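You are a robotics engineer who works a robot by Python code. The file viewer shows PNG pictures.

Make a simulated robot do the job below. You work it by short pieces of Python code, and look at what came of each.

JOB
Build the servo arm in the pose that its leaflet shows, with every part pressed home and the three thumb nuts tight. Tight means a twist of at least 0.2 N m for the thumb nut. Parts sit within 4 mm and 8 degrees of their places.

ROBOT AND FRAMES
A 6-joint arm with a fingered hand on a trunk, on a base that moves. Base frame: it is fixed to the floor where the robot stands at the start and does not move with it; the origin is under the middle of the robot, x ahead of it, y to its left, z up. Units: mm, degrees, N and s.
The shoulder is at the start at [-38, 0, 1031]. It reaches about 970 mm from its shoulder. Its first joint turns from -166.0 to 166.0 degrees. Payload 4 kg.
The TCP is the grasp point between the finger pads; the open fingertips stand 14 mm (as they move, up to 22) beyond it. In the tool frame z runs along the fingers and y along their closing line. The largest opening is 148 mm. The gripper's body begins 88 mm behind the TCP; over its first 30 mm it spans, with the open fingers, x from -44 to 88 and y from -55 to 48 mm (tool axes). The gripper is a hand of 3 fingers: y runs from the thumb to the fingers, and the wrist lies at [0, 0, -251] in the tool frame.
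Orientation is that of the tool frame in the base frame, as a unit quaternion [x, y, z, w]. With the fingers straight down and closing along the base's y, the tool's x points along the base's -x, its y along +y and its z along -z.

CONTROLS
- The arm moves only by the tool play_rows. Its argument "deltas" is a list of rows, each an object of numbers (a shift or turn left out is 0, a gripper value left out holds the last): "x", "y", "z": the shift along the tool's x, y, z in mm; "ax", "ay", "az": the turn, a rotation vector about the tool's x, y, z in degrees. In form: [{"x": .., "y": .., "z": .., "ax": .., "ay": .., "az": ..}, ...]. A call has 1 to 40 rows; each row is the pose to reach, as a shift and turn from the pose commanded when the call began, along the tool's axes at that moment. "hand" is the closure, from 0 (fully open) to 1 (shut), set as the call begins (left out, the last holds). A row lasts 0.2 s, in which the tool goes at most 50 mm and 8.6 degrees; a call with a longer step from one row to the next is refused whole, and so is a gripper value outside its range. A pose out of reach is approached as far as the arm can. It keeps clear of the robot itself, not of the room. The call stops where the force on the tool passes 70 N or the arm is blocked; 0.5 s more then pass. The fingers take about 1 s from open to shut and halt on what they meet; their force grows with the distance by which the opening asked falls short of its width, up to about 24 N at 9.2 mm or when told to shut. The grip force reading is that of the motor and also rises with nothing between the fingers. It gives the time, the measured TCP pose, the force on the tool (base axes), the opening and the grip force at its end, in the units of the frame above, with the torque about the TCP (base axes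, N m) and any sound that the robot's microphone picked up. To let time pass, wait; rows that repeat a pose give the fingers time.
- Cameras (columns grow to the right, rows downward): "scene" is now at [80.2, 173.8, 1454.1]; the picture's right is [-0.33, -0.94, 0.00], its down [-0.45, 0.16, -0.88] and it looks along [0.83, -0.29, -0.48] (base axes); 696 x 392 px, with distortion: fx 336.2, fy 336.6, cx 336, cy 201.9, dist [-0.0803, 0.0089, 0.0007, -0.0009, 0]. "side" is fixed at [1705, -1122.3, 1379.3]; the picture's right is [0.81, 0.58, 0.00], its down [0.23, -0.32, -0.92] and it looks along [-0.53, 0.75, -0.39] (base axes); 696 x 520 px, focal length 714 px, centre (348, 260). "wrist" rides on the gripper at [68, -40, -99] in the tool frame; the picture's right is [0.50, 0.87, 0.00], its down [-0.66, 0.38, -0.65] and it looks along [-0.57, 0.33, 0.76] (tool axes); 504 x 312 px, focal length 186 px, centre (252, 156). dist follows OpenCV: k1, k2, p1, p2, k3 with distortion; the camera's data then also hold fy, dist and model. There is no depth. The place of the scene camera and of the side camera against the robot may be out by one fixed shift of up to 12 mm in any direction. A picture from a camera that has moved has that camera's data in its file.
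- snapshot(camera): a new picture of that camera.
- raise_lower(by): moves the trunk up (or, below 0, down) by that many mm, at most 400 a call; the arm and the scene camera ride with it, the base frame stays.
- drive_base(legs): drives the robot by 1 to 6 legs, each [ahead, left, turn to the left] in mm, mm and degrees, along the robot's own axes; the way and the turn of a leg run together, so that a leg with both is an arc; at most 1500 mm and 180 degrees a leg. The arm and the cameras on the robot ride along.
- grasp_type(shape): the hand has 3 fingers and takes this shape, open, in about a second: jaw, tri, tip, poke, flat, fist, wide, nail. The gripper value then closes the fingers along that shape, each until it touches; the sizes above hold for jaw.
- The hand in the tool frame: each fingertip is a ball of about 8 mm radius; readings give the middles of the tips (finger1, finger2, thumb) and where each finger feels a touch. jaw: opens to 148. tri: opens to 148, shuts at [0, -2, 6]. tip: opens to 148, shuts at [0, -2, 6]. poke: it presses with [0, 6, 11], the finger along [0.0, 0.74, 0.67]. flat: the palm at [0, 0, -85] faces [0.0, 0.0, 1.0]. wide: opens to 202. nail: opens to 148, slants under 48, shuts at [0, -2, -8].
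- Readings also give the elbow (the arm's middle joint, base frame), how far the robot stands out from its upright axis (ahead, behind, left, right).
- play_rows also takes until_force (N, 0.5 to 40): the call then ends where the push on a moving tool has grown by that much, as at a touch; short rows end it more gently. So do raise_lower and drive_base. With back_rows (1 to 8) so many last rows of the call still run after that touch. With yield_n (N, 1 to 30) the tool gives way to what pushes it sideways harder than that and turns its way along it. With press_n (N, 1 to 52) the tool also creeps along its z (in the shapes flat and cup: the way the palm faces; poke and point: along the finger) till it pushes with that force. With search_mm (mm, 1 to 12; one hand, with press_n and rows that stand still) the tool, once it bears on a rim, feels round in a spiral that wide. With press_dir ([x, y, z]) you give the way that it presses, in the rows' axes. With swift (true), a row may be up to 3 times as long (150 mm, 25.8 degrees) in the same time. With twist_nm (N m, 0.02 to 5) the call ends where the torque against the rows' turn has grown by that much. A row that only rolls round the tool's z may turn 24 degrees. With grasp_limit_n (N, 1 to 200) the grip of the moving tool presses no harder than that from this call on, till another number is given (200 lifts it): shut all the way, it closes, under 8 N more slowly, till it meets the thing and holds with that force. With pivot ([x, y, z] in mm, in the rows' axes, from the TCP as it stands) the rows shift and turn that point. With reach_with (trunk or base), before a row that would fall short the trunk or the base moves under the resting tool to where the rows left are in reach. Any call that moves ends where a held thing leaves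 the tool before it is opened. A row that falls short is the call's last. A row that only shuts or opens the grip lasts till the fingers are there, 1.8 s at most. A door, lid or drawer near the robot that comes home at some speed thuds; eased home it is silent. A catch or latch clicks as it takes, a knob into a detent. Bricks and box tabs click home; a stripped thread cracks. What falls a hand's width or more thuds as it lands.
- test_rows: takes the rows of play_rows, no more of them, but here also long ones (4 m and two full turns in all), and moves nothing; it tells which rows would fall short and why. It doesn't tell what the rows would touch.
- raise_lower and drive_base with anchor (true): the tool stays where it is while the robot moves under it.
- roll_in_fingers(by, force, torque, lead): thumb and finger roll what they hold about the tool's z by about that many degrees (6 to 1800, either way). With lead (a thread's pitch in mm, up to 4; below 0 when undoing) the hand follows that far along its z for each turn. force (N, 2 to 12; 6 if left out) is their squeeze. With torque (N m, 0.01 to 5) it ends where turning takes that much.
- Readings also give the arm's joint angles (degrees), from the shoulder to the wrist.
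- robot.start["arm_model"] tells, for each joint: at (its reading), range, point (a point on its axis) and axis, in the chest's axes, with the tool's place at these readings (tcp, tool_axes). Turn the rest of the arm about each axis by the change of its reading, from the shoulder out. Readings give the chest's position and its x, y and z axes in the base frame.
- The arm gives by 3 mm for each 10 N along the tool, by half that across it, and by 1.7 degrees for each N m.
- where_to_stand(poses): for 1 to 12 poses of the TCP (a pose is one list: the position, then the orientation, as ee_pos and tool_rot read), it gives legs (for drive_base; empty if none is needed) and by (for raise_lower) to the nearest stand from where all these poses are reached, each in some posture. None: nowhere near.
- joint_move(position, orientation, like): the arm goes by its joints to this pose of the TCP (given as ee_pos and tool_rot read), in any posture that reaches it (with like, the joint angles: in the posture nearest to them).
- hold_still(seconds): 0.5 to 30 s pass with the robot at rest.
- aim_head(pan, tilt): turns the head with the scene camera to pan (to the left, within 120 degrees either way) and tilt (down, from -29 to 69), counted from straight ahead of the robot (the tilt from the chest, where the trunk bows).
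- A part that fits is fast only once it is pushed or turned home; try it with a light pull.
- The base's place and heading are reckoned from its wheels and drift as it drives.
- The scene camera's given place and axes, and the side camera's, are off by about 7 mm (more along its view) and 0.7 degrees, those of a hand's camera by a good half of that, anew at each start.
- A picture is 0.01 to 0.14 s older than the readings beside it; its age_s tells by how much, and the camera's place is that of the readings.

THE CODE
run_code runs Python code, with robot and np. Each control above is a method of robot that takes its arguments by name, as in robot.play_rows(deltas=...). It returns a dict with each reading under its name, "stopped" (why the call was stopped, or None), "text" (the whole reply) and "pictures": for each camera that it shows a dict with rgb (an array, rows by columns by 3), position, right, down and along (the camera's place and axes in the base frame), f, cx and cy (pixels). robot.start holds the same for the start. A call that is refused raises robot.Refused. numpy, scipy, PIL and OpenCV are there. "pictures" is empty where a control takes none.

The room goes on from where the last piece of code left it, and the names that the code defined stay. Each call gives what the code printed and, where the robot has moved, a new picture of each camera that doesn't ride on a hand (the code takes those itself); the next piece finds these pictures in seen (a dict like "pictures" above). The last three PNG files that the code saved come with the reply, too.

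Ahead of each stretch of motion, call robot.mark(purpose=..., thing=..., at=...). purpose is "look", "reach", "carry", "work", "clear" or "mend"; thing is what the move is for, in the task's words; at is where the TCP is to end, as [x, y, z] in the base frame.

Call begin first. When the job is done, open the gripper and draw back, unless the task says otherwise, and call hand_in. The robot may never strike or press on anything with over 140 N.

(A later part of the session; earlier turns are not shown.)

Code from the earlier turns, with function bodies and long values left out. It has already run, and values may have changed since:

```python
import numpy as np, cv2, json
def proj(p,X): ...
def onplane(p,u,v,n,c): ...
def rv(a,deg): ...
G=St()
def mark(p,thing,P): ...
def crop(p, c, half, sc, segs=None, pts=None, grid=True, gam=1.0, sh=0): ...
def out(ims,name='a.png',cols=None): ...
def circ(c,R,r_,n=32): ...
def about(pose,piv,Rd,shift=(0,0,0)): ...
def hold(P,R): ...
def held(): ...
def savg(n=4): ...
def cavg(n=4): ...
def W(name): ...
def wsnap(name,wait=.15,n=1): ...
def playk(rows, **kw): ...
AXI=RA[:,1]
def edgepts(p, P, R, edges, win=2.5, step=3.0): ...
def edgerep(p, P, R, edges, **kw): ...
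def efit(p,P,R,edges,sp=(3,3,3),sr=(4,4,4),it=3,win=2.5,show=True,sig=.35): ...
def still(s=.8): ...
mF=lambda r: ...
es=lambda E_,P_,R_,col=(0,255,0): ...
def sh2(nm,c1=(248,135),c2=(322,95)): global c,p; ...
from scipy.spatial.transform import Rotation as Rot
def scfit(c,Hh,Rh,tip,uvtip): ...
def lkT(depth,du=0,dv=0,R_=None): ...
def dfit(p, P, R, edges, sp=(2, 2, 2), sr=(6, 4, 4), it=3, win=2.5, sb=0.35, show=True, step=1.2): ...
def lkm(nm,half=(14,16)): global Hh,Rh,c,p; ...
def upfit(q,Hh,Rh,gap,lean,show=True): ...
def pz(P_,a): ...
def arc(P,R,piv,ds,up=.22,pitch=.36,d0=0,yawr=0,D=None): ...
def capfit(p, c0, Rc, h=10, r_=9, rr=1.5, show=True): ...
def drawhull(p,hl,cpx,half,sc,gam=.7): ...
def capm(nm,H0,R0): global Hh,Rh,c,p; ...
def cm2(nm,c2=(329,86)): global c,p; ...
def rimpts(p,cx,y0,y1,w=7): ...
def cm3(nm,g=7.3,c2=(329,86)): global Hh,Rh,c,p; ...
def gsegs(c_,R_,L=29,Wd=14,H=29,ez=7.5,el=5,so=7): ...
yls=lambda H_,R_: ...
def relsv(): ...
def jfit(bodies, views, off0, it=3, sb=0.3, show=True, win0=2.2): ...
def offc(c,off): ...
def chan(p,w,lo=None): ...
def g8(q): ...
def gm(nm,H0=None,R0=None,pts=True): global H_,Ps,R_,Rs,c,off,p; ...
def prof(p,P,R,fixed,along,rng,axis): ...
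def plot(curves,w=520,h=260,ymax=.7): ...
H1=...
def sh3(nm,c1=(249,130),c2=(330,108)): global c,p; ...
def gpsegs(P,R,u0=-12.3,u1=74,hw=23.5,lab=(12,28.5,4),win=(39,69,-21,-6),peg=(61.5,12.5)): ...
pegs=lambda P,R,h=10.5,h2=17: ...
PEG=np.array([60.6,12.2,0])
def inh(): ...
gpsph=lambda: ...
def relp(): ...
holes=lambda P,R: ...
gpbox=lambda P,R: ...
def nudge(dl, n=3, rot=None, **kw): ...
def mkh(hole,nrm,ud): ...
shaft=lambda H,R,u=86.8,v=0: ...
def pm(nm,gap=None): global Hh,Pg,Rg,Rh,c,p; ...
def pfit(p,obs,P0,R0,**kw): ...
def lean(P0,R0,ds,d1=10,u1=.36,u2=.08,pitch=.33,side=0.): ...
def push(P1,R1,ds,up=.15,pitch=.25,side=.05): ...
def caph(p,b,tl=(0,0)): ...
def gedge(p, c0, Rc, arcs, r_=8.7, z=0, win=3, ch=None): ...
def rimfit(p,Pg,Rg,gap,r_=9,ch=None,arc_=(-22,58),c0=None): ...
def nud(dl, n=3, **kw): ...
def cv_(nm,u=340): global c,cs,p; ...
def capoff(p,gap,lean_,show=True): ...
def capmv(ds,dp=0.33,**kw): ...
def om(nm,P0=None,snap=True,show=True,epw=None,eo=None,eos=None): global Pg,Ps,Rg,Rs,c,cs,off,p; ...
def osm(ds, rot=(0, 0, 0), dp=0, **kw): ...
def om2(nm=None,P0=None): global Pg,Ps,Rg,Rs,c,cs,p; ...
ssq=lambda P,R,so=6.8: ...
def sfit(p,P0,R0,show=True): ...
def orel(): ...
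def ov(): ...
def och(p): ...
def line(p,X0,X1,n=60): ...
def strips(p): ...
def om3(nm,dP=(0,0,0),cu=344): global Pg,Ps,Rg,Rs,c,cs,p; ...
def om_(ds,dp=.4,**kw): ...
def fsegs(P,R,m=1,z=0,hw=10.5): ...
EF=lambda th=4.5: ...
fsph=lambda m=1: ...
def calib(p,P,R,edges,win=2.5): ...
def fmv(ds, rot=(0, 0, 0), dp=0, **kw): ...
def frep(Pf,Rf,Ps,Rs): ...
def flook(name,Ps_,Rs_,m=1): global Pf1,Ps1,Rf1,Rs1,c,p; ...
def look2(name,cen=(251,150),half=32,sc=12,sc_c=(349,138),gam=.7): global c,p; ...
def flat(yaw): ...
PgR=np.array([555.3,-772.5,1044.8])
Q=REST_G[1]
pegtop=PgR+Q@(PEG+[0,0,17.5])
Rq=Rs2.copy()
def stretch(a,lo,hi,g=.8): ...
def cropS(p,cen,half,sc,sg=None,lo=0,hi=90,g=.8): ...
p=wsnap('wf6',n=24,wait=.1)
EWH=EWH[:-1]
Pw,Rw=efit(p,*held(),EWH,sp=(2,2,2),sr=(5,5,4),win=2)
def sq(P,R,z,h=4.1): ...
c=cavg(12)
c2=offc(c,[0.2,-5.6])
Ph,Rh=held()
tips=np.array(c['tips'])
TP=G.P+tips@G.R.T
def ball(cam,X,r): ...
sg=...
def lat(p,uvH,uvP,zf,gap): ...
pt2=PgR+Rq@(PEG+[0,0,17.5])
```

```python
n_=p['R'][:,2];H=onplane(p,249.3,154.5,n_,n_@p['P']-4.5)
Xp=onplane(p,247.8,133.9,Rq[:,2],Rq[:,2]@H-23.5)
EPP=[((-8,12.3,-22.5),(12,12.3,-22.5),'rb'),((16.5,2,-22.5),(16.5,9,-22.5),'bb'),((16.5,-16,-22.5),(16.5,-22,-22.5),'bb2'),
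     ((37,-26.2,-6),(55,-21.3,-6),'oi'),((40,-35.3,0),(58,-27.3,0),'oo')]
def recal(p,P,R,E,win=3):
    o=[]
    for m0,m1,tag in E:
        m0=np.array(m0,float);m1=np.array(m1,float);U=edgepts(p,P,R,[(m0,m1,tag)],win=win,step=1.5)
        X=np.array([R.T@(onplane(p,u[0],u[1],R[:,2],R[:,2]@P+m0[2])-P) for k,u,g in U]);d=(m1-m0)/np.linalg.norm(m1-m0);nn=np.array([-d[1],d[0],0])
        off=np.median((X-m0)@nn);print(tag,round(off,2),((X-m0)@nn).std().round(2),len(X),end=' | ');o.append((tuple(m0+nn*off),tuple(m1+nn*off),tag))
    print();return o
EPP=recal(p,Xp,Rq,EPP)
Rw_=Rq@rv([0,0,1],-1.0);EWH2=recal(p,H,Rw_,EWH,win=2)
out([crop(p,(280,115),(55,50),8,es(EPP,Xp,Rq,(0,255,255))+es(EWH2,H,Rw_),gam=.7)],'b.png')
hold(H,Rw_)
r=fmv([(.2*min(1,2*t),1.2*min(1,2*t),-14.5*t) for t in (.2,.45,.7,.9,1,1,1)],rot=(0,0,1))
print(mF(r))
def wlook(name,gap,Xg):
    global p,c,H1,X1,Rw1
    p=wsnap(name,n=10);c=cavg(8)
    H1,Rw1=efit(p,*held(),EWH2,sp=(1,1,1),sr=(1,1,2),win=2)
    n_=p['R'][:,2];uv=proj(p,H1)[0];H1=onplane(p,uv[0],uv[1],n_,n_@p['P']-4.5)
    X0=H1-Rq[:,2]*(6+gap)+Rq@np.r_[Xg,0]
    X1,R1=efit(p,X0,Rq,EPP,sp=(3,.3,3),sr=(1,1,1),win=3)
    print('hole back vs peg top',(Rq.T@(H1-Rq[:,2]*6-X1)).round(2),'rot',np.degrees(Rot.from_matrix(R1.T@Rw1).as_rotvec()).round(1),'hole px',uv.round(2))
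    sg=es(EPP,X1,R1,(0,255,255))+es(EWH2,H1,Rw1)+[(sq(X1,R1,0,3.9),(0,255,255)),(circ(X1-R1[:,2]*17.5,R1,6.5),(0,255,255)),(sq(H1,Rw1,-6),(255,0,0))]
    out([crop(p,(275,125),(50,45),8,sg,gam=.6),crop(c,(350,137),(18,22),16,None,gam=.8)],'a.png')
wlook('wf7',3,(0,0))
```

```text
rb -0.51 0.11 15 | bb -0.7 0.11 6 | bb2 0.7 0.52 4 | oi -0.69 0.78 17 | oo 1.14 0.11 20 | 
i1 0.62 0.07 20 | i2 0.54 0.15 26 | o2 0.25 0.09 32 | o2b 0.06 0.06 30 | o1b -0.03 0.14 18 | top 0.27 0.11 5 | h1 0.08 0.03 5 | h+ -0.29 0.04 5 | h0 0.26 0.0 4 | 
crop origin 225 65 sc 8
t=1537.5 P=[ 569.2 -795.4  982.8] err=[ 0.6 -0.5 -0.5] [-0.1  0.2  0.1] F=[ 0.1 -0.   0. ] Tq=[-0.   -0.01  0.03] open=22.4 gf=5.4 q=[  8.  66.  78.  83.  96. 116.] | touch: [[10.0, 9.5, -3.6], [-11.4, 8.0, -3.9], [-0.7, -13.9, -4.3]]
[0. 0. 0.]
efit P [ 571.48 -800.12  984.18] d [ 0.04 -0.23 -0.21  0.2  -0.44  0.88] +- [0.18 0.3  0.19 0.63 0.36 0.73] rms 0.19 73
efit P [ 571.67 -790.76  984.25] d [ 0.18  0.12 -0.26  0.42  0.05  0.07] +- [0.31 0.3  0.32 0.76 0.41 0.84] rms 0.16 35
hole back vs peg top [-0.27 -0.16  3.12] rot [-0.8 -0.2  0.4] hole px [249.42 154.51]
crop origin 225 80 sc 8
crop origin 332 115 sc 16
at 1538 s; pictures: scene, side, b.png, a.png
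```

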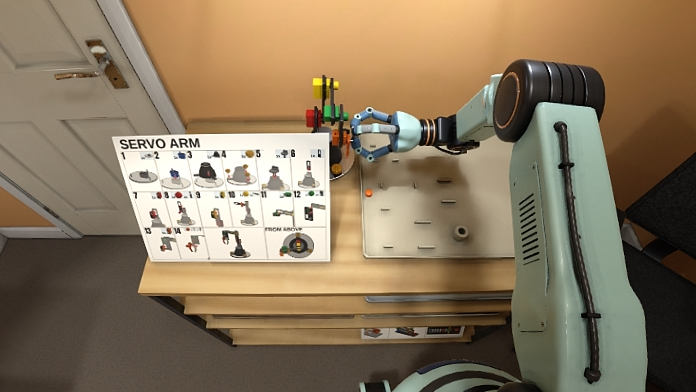

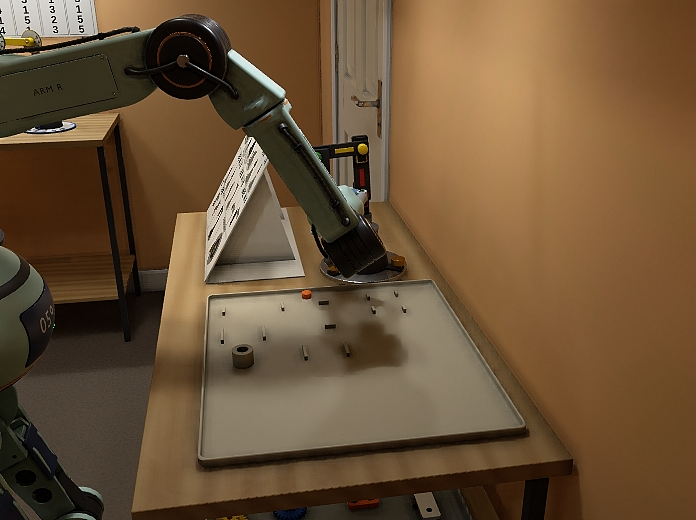

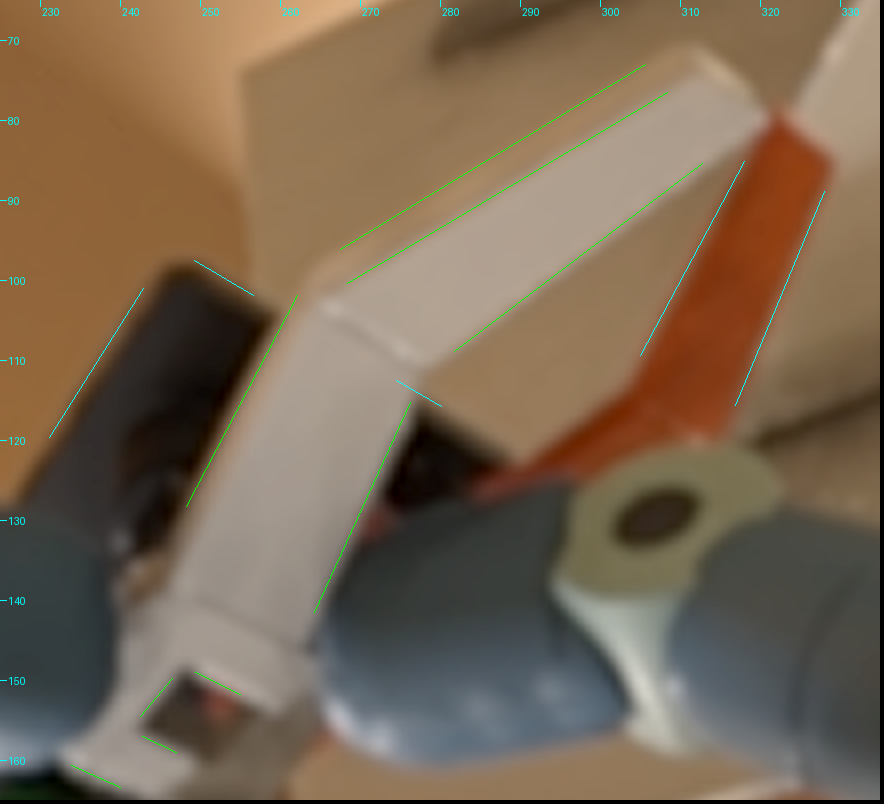

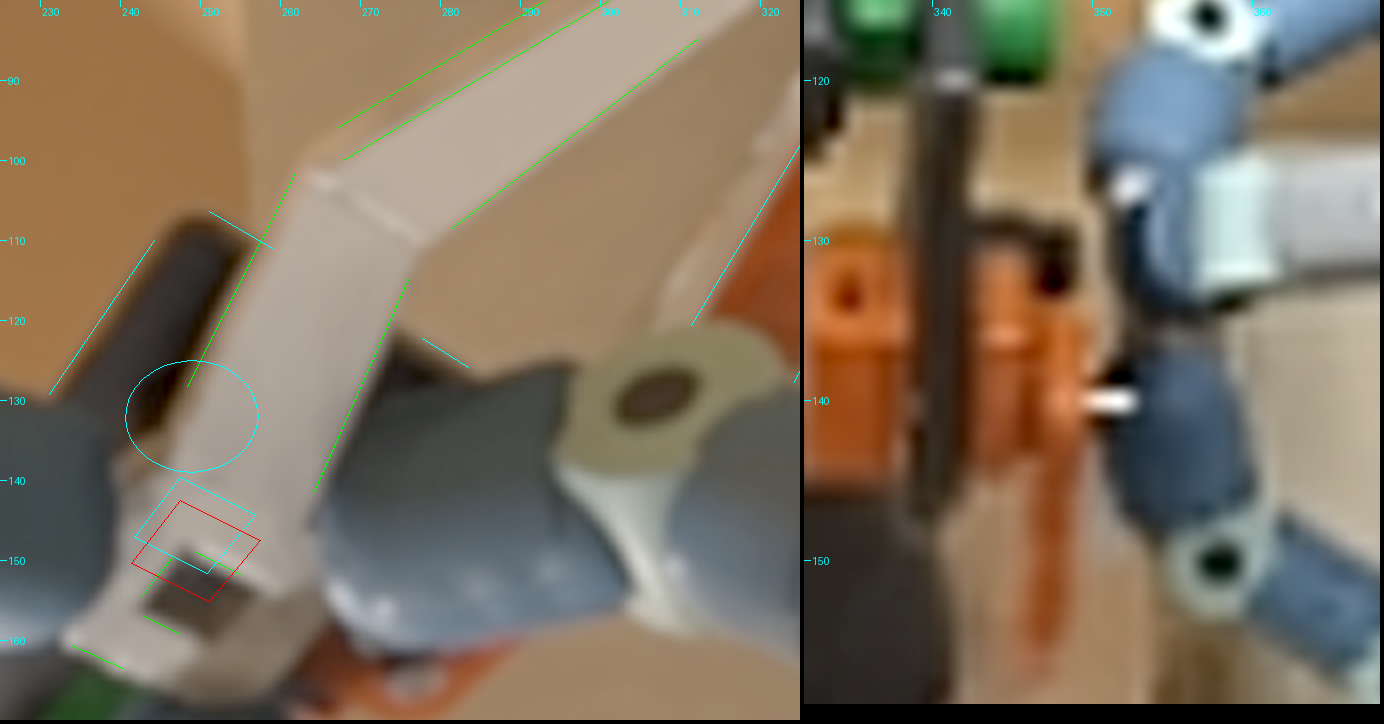

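```python
mark('work','white finger',G.P+AXI*20)
r=fmv([(-.15*min(1,2*t),-.1*min(1,2*t),-7.5*t) for t in (.25,.45,.65,.85,1,1,1)])
print(mF(r))
wlook('wf8',-2,(0,0))
```

```text
t=1539.0 P=[ 570.5 -788.8  983.8] err=[ 2.  -1.4 -0. ] [-0.   0.2 -0. ] F=[ 0.1  0.1 -0.4] Tq=[ 0.04 -0.01  0.  ] open=22.2 gf=6.4 q=[  7.  66.  78.  84.  95. 116.] | mean force: [0.3, -1.24, 0.28] | touch: [[9.0, 10.2, -2.9], [-10.4, 8.5, -3.4], [-0.5, -12.2, -6.0]]
[-0.67 -1.09  0.28]
efit P [ 572.61 -793.65  985.38] d [-0.2  -0.33 -0.02  0.16 -1.34  0.37] +- [0.18 0.3  0.19 0.65 0.37 0.71] rms 0.16 69
efit P [ 572.42 -789.07  984.34] d [-0.08  0.25 -1.35  0.45  0.13 -0.32] +- [0.33 0.37 0.36 0.78 0.45 0.9 ] rms 0.38 34
hole back vs peg top [-1.35  0.14 -1.78] rot [-0.6 -0.2  1.4] hole px [249.55 154.94]
crop origin 225 80 sc 8
crop origin 332 115 sc 16
at 1539 s; pictures: scene, side, a.png
```

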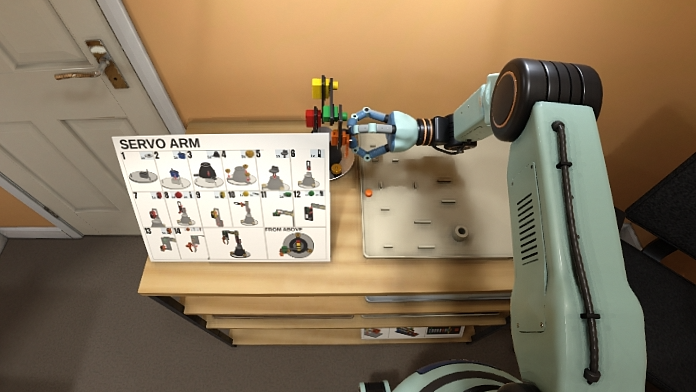

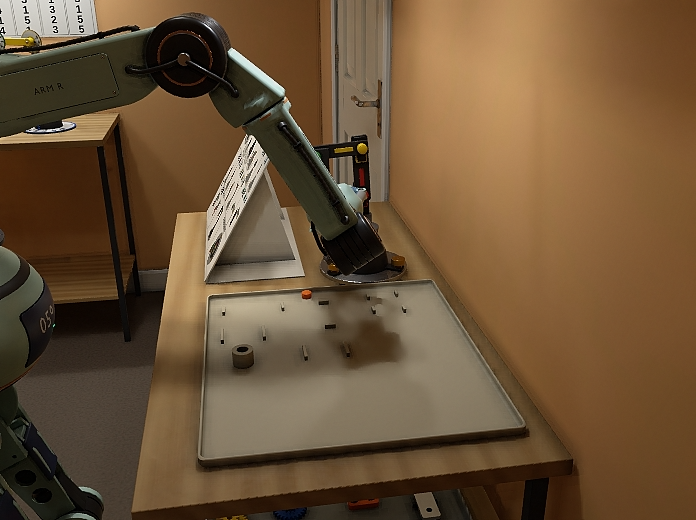

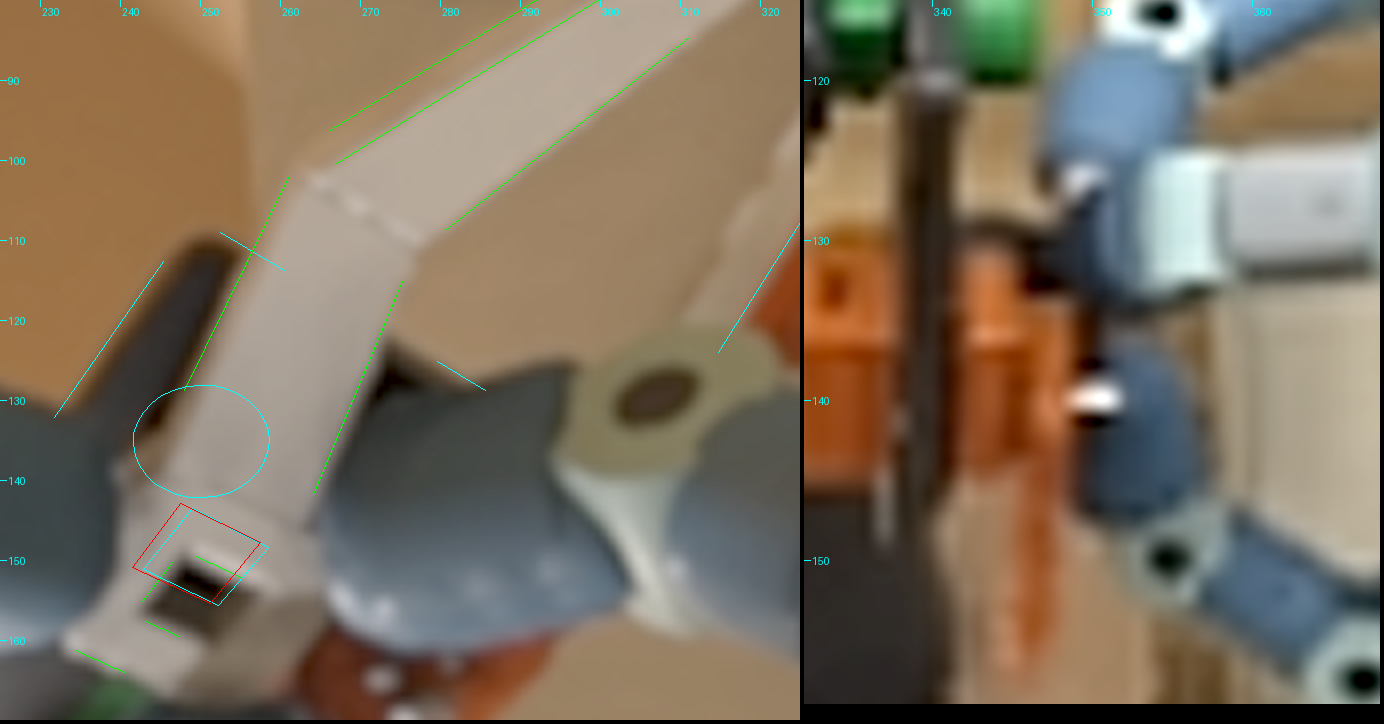

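```python
EPP2=[EPP[0],(tuple(np.array(EPP[1][0])+[0,5.5,0]),tuple(np.array(EPP[1][1])+[0,1,0]),'bb'),(tuple(np.array(EPP[2][0])+[0,1,0]),tuple(np.array(EPP[2][1])+[0,1,0]),'bb2'),EPP[3],EPP[4]]
p6=W('wf6');n_=p6['R'][:,2];H6=onplane(p6,249.3,154.5,n_,n_@p6['P']-4.5);X6=onplane(p6,247.8,133.9,Rq[:,2],Rq[:,2]@H6-23.5)
EPP2=[((-8,12.3,-22.5),(12,12.3,-22.5),'rb'),((17.2,6.5,-22.5),(17.2,9.5,-22.5),'bb'),((17.2,-19,-22.5),(17.2,-27,-22.5),'bb2'),((43,-25.3,-6),(56,-21.3,-6),'oi'),((44,-32.3,0),(58,-26.2,0),'oo')]
EPP2=calib(p6,X6,Rq,EPP2,win=2.5)
for nm,gap in (('wf7',4),('wf8',0)):
    q=W(nm);n_=q['R'][:,2];uv={'wf7':(249.42,154.51),'wf8':(249.55,154.94)}[nm];Hh=onplane(q,uv[0],uv[1],n_,n_@q['P']-4.5)
    X0=Hh-Rq[:,2]*(6+gap);X1,R1=efit(q,X0,Rq,EPP2,sp=(3,.1,3),sr=(1,1,1),win=3)
    print(nm,(Rq.T@(Hh-Rq[:,2]*6-X1)).round(2),np.degrees(Rot.from_matrix(Rq.T@R1).as_rotvec()).round(1))
out([crop(q,(290,120),(65,50),7,es(EPP2,X1,R1,(0,255,255)),gam=.7),crop(q,(251,153),14,25,[(sq(X1,R1,0,3.9),(0,255,255)),(sq(H1,Rw1,-6),(255,0,0)),sq(H1,Rw1,0)],gam=.5)],'a.png')
```

```text
rb ((np.float64(-8.0), np.float64(11.89), np.float64(-22.5)), (np.float64(12.0), np.float64(11.63), np.float64(-22.5))) 0.08
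bb ((np.float64(17.16), np.float64(6.5), np.float64(-22.5)), (np.float64(17.16), np.float64(9.5), np.float64(-22.5))) 0.13
bb2 ((np.float64(17.02), np.float64(-19.0), np.float64(-22.5)), (np.float64(17.02), np.float64(-27.0), np.float64(-22.5))) 0.08
oi ((np.float64(43.09), np.float64(-25.6), np.float64(-6.0)), (np.float64(55.86), np.float64(-20.84), np.float64(-6.0))) 0.34
oo ((np.float64(43.97), np.float64(-32.24), np.float64(0.0)), (np.float64(57.96), np.float64(-26.1), np.float64(0.0))) 0.06
efit P [ 571.22 -789.88  984.84] d [-0.29  0.    0.31 -0.56  0.21 -0.62] +- [0.36 0.1  0.32 0.8  0.46 1.04] rms 0.28 29
wf7 [0.32 0.28 4.  ] [ 0.6 -0.6 -0.2]
efit P [ 572.   -787.34  985.66] d [-0.53 -0.01 -0.06 -1.56  0.36 -0.13] +- [0.33 0.1  0.36 0.97 0.57 0.91] rms 0.34 29
wf8 [-0.04  0.53 -0.02] [ 0.1 -1.6 -0.3]
crop origin 225 70 sc 7
crop origin 237 139 sc 25
at 1539 s; pictures: a.png
```

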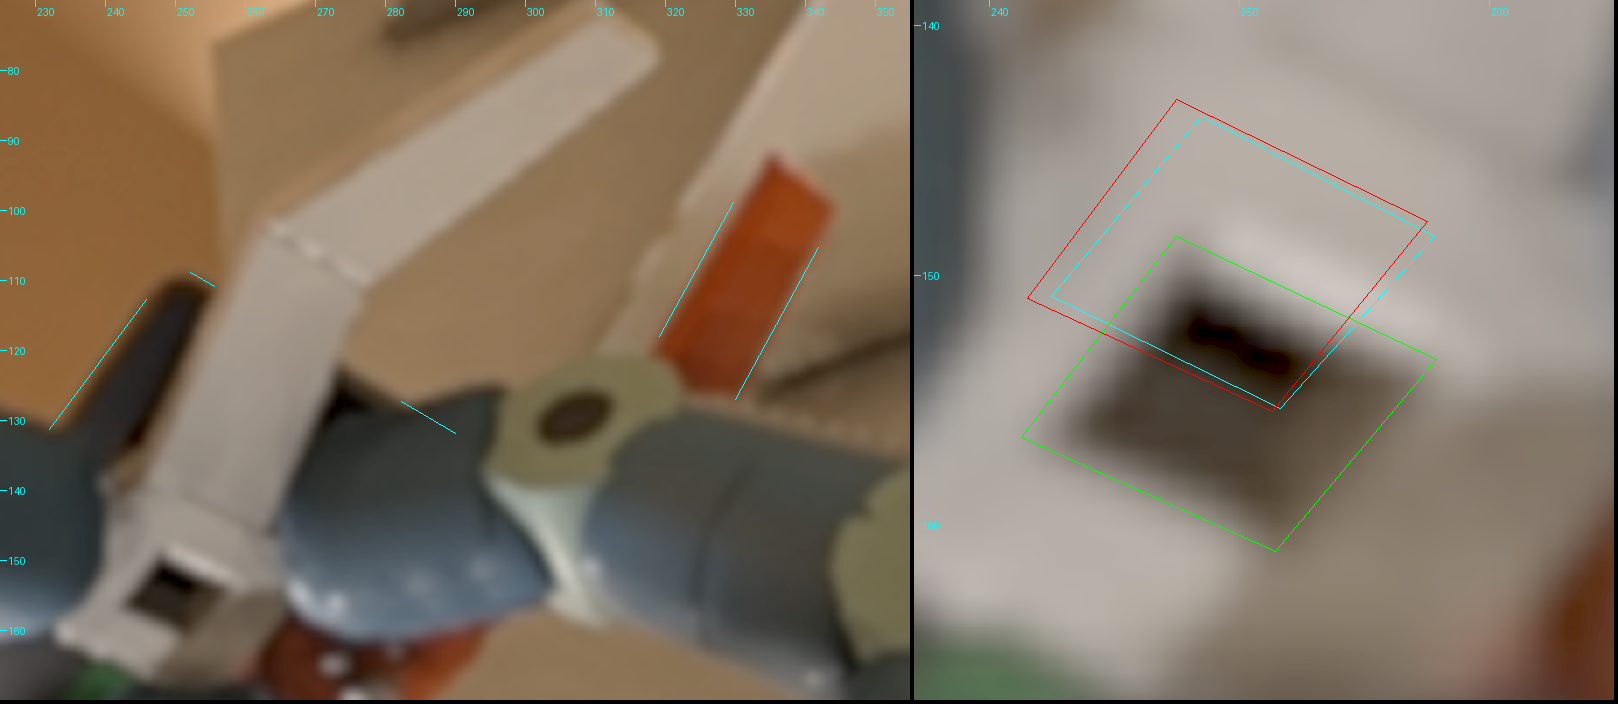

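```python
r=fmv([(-.3,-.5,0),(-.6,-.9,-.5),(-1.0,-1.0,-1.5),(-1.3,-1.0,-2.5),(-1.3,-1.0,-2.5),(-1.3,-1.0,-2.5)],rot=(0,0,-.5),dp=.4)
print(mF(r))
def wl2(name,gap):
    global p,c,H1,X1,Rw1
    p=wsnap(name,n=10);c=cavg(8)
    H1,Rw1=efit(p,*held(),EWH2,sp=(1,1,1),sr=(1,1,2),win=2,show=False)
    n_=p['R'][:,2];uv=proj(p,H1)[0];H1=onplane(p,uv[0],uv[1],n_,n_@p['P']-4.5)
    Rl=G.R@RREL
    X0=H1-Rl[:,2]*(6+gap);X1,R1=efit(p,X0,Rl,EPP2,sp=(3,.1,3),sr=(1,1,1),win=3)
    print('hole back vs peg top',(Rl.T@(H1-Rl[:,2]*6-X1)).round(2),'rot',np.degrees(Rot.from_matrix(R1.T@Rw1).as_rotvec()).round(1),'hole px',uv.round(2))
    out([crop(p,(285,125),(60,45),6,es(EPP2,X1,R1,(0,255,255)),gam=.7),crop(p,(251,153),14,18,[(sq(X1,R1,0,3.9),(0,255,255))],gam=.5),crop(c,(349,137),(16,20),14,None,gam=.8)],'a.png')
RREL=W('wf8')['R'].T@Rq
wl2('wf9',-1)
```

```text
t=1540.6 P=[ 568.4 -786.1  985.9] err=[ 0.9 -1.1  0.7] [ 0.1  0.2 -0.1] F=[-1.9 -1.5  1. ] Tq=[-0.02  0.01  0.02] open=22.3 gf=6.2 q=[  6.  65.  79.  84.  94. 117.] | touch: [[9.1, 9.4, -3.3], [-9.8, 9.3, -3.7], [0.1, -12.1, -5.4]]
[0. 0. 0.]
efit P [ 569.98 -785.58  987.14] d [-0.09  0.01 -0.41  0.07  0.37 -0.53] +- [0.35 0.1  0.35 0.71 0.48 1.01] rms 0.34 28
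hole back vs peg top [-0.41  0.11 -0.99] rot [-0.5  0.7  2. ] hole px [250.16 154.96]
crop origin 225 80 sc 6
crop origin 237 139 sc 18
crop origin 333 117 sc 14
at 1541 s; pictures: scene, side, a.png
```

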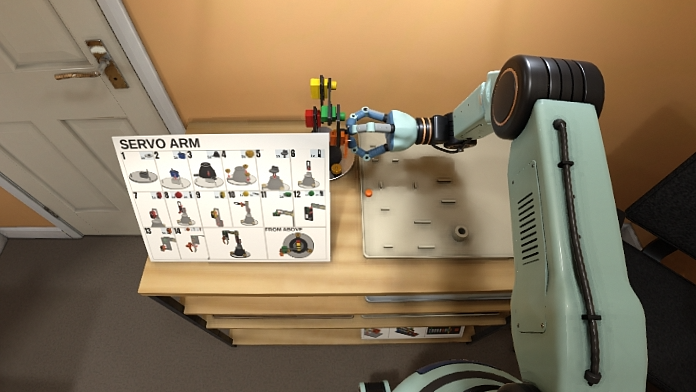

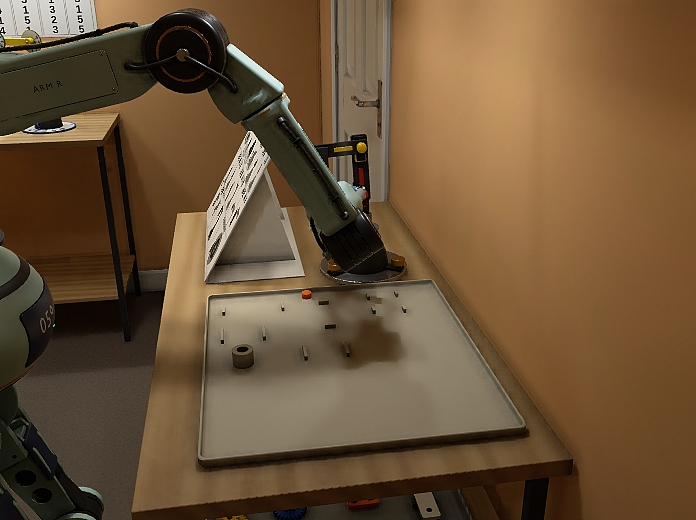

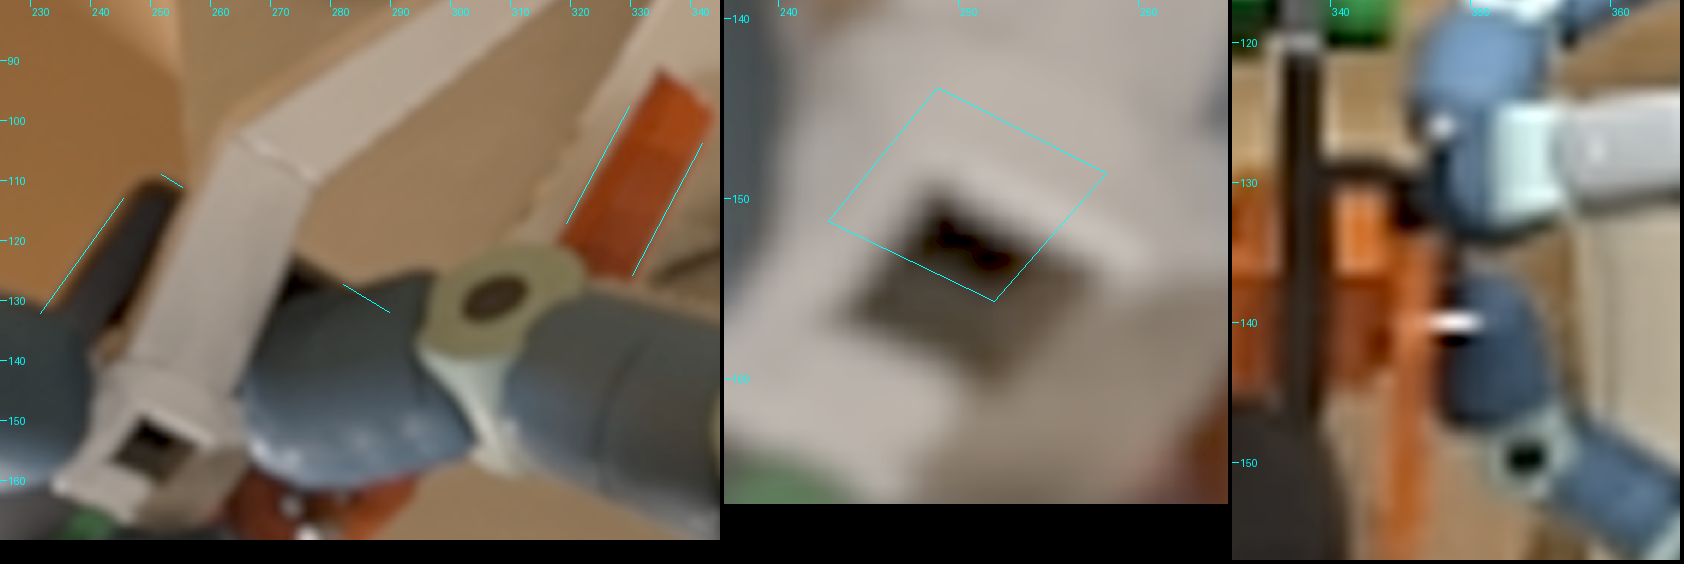

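```python
F=still(.8)
c=cavg(10);s_=savg(4)
out([crop(c,(338,135),(35,45),10,None,gam=.7),crop(p,(255,150),(45,45),10,None,gam=.6)],'a.png')
```

```text
mean F (T) [-0.66 -1.33  0.44] P [ 568.5 -786.2  985.9] [[10.5, 9.2, -2.6], [-11.0, 8.8, -4.6], [0.2, -12.4, -4.7]] 22.5
crop origin 303 90 sc 10
crop origin 210 105 sc 10
at 1541 s; pictures: scene, side, a.png
```

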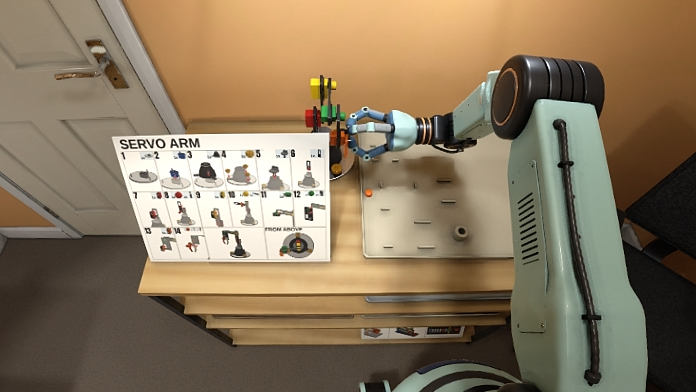

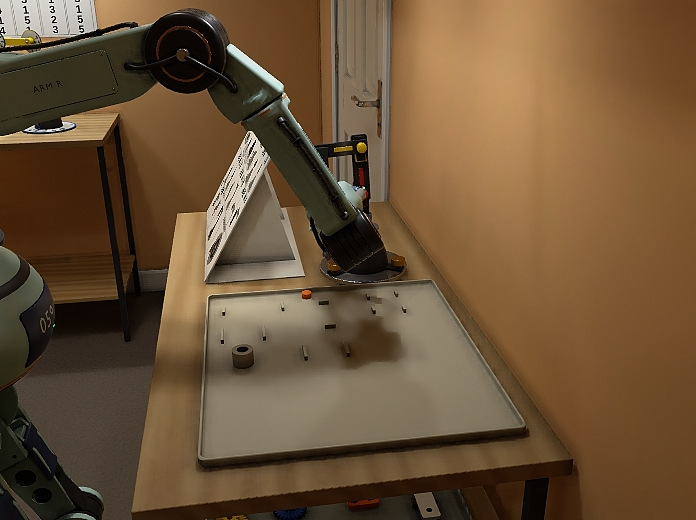

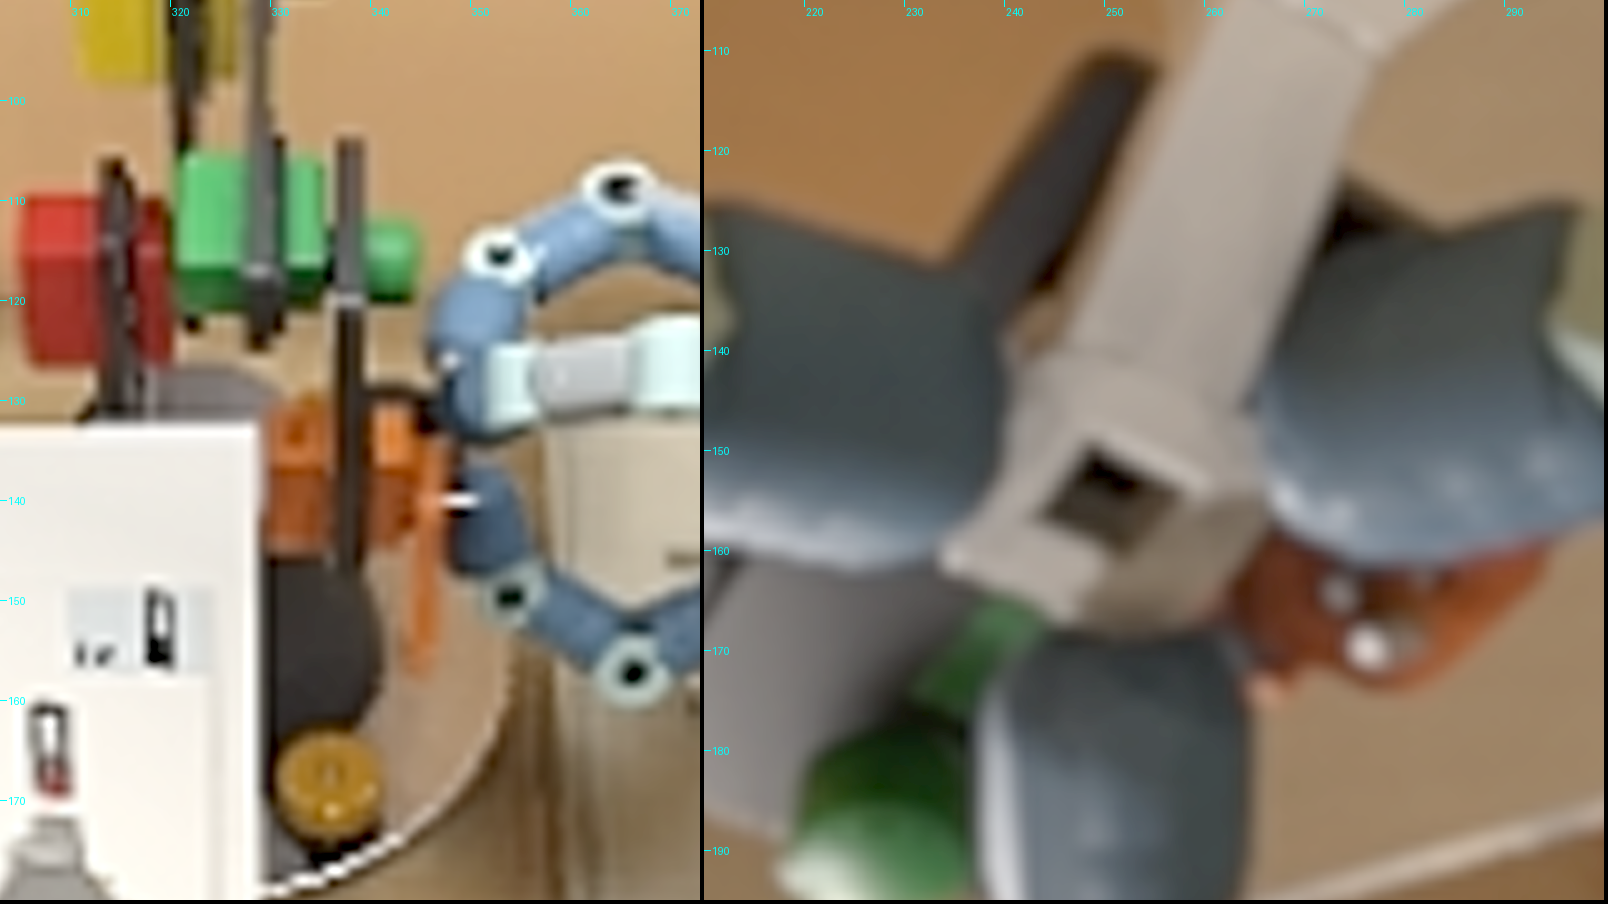

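```python
def wmv(ds,rots,dp=0,**kw):
    # pivot at the back of the held part's hole; shifts and turns in plate axes
    P0,R0=G.cmd;Ph,Rh=held();piv=Ph-Rh[:,2]*6+(P0-G.P);Q=Rq
    return playk([about((P0,R0),piv,rv([1,0,0],dp*d[2])@Rot.from_rotvec(np.radians(Q@np.array(ro,float))).as_matrix(),Q@np.array(d,float)) for d,ro in zip(ds,rots)],**kw)
hold(H1,Rw1)
ts=[0,0,.2,.4,.6,.8,1,1,1,1];tr=[.5,1,1,1,1,1,1,1,1,1]
r=wmv([(-1.8*t,-1.6*t,0) for t in ts],[np.array([-3,3,-2])*t for t in tr])
print(mF(r))
RREL=G.R.T@Rq@rv([0,1,0],-2.4)
wl2('wf10',-1)
```

```text
t=1543.5 P=[ 568.1 -785.2  986.6] err=[ 2.2 -0.2 -0.3] [-0.3 -0.1 -0.1] F=[-0.1 -0.4 -1.1] Tq=[ 0.03 -0.01  0.  ] open=22.5 gf=6.5 q=[  6.  67.  75.  83.  98. 120.] | mean force: [0.21, 0.28, -0.29] | touch: [[10.0, 8.1, -2.7], [-10.7, 8.4, -4.0], [0.1, -11.5, -5.3]]
[ 0.35  0.05 -0.29]
efit P [ 569.96 -784.64  987.54] d [-0.17 -0.   -0.23 -1.1  -0.17 -1.57] +- [0.39 0.1  0.3  0.79 0.53 1.19] rms 0.28 30
hole back vs peg top [-0.22  0.18 -1.  ] rot [-4.4  6.4 -0.9] hole px [250.11 154.79]
crop origin 225 80 sc 6
crop origin 237 139 sc 18
crop origin 333 117 sc 14
at 1544 s; pictures: scene, side, a.png
```

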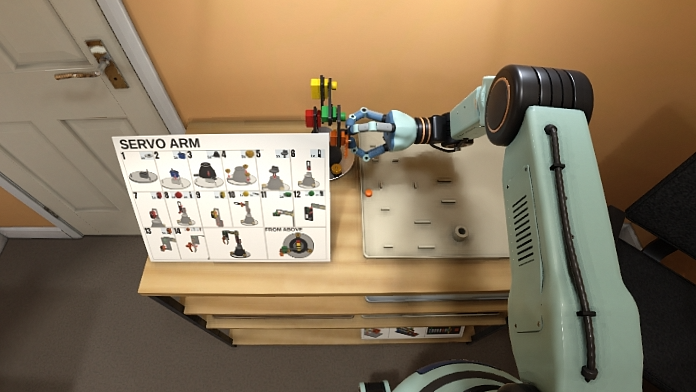

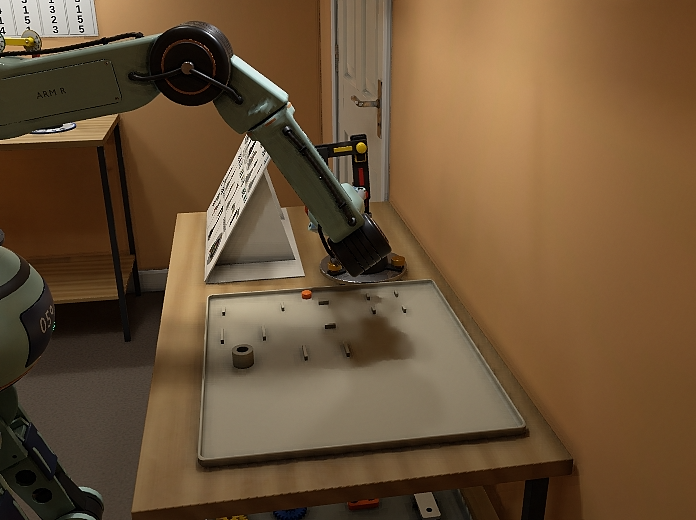

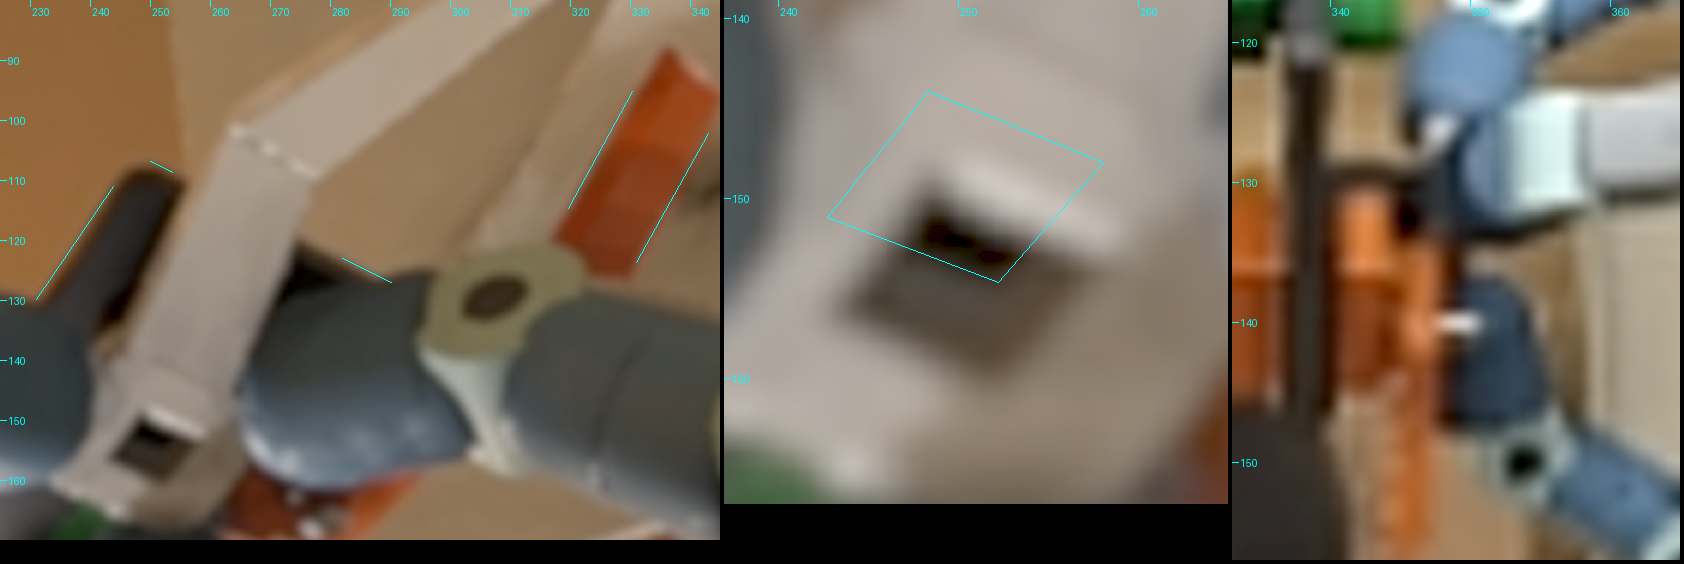

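```python
ts=[.15,.35,.55,.75,1,1,1,1];tr=[.25,.5,.75,1,1,1,1,1]
r=wmv([(-1.6*t,0,-4.5*t) for t in ts],[np.array([3.8,-5,.5])*t for t in tr],dp=.3,until_force=3)
print(mF(r))
RREL=G.R.T@Rq@rv([0,1,0],-3.5)
wl2('wf11',-3)
```

```text
t=1545.3 P=[ 566.9 -781.3  987.8] err=[ 1.1 -0.7 -0.9] [-0.1  0.1 -0.2] F=[ 1.1 -0.1 -0.4] Tq=[ 0.    0.01 -0.02] open=22.6 gf=6.0 q=[  6.  62.  82.  83.  91. 118.] | mean force: [0.87, 0.02, -0.69] | touch: [[9.8, 8.7, -3.0], [-11.1, 8.4, -3.3], [0.7, -12.9, -5.5]]
[ 0.63 -0.6  -0.69]
efit P [ 569.26 -782.75  988.79] d [ 0.44 -0.01 -0.42 -1.39  0.16 -0.25] +- [0.33 0.1  0.35 0.94 0.49 0.92] rms 0.25 29
hole back vs peg top [-0.44 -0.42 -2.99] rot [-0.   1.6 -0.9] hole px [249.99 154.45]
crop origin 225 80 sc 6
crop origin 237 139 sc 18
crop origin 333 117 sc 14
at 1545 s; pictures: scene, side, a.png
```

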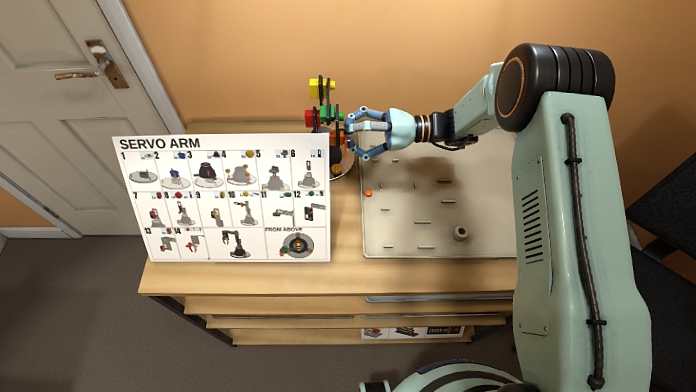

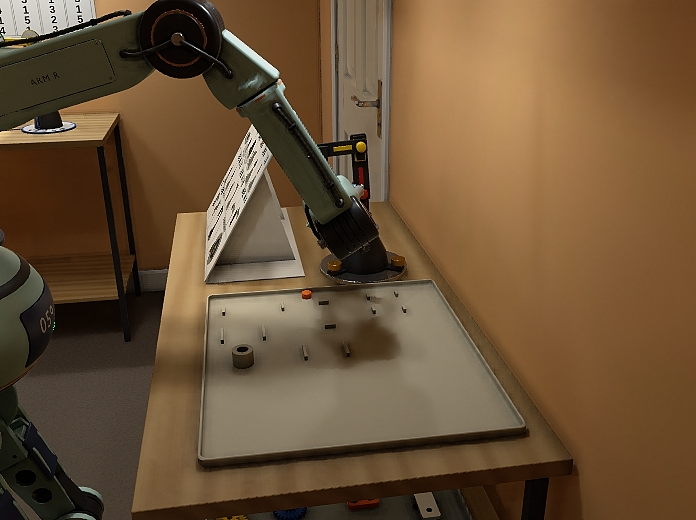

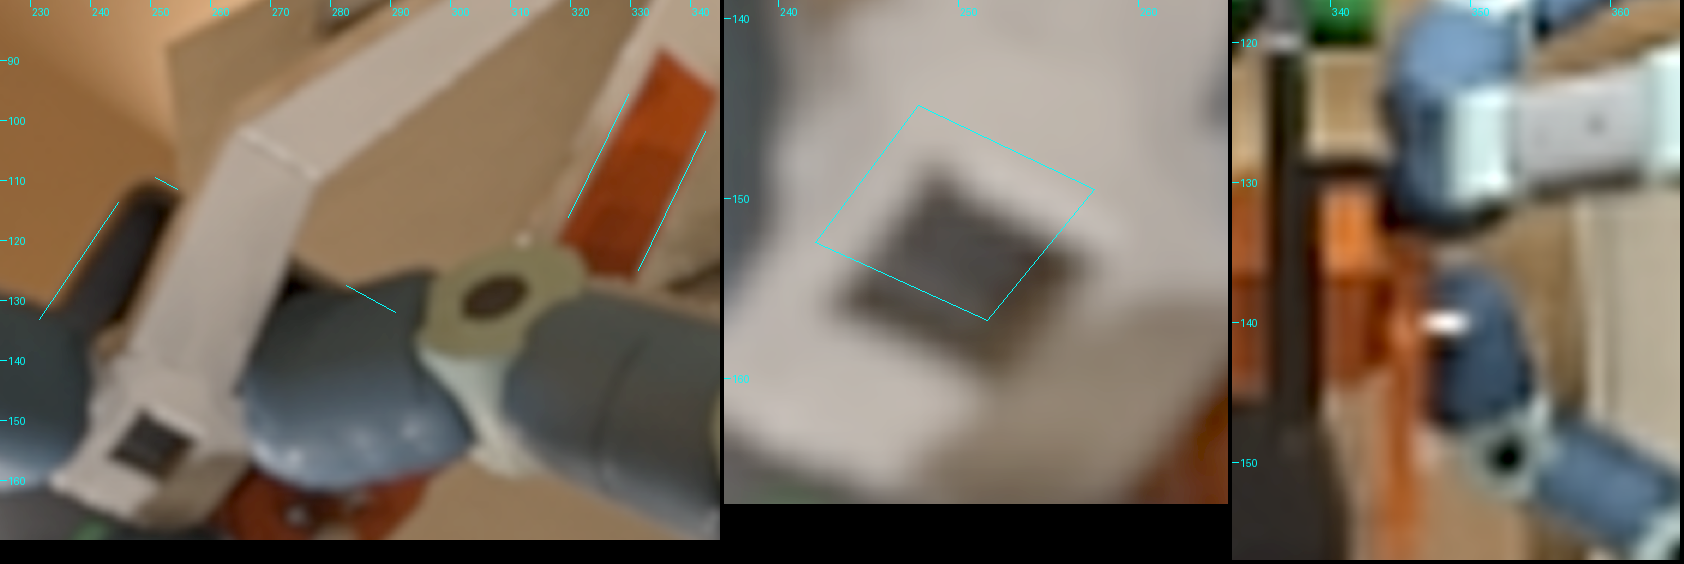

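```python
ds=(1,2,3,4,5,6,7,8,8,8)
r=wmv([(.5*min(1,d/2)-.17*d,.6*min(1,d/2)-.06*d,-d) for d in ds],[np.array([0,-1,.5])*min(1,d/2) for d in ds],dp=.25,until_force=2.9)
print(mF(r),r['stopped'])
RREL=G.R.T@Rq@rv([0,1,0],-5)
wl2('wf12',-6)
```

```text
t=1547.6 P=[ 567.2 -776.6  988.7] err=[0. 0. 0.] [0. 0. 0.] F=[ 0.6 -1.1 -0.2] Tq=[ 0.05 -0.01  0.  ] open=22.5 gf=5.8 q=[  6.  60.  84.  82.  88. 118.] | touch: [[9.9, 9.5, -3.4], [-11.5, 8.2, -2.9], [0.7, -11.5, -6.2]] | heard: snap | stopped in row 9: the force on the tool changed by as much as was asked; the commanded pose now lies on the row's line, as far along as the tool got
[0. 0. 0.] stopped in row 9: the force on the tool changed by as much as was asked; the commanded pose now lies on the row's line, as far along as the tool got
efit P [ 570.9  -780.97  990.69] d [ 2.1  -0.   -0.01  0.23  2.08  3.19] +- [0.74 0.1  0.36 0.93 0.48 2.09] rms 0.4 30
hole back vs peg top [-0.11 -2.1  -5.97] rot [-9.9  5.3  0.9] hole px [250.13 154.81]
crop origin 225 80 sc 6
crop origin 237 139 sc 18
crop origin 333 117 sc 14
at 1548 s; pictures: scene, side, a.png
```

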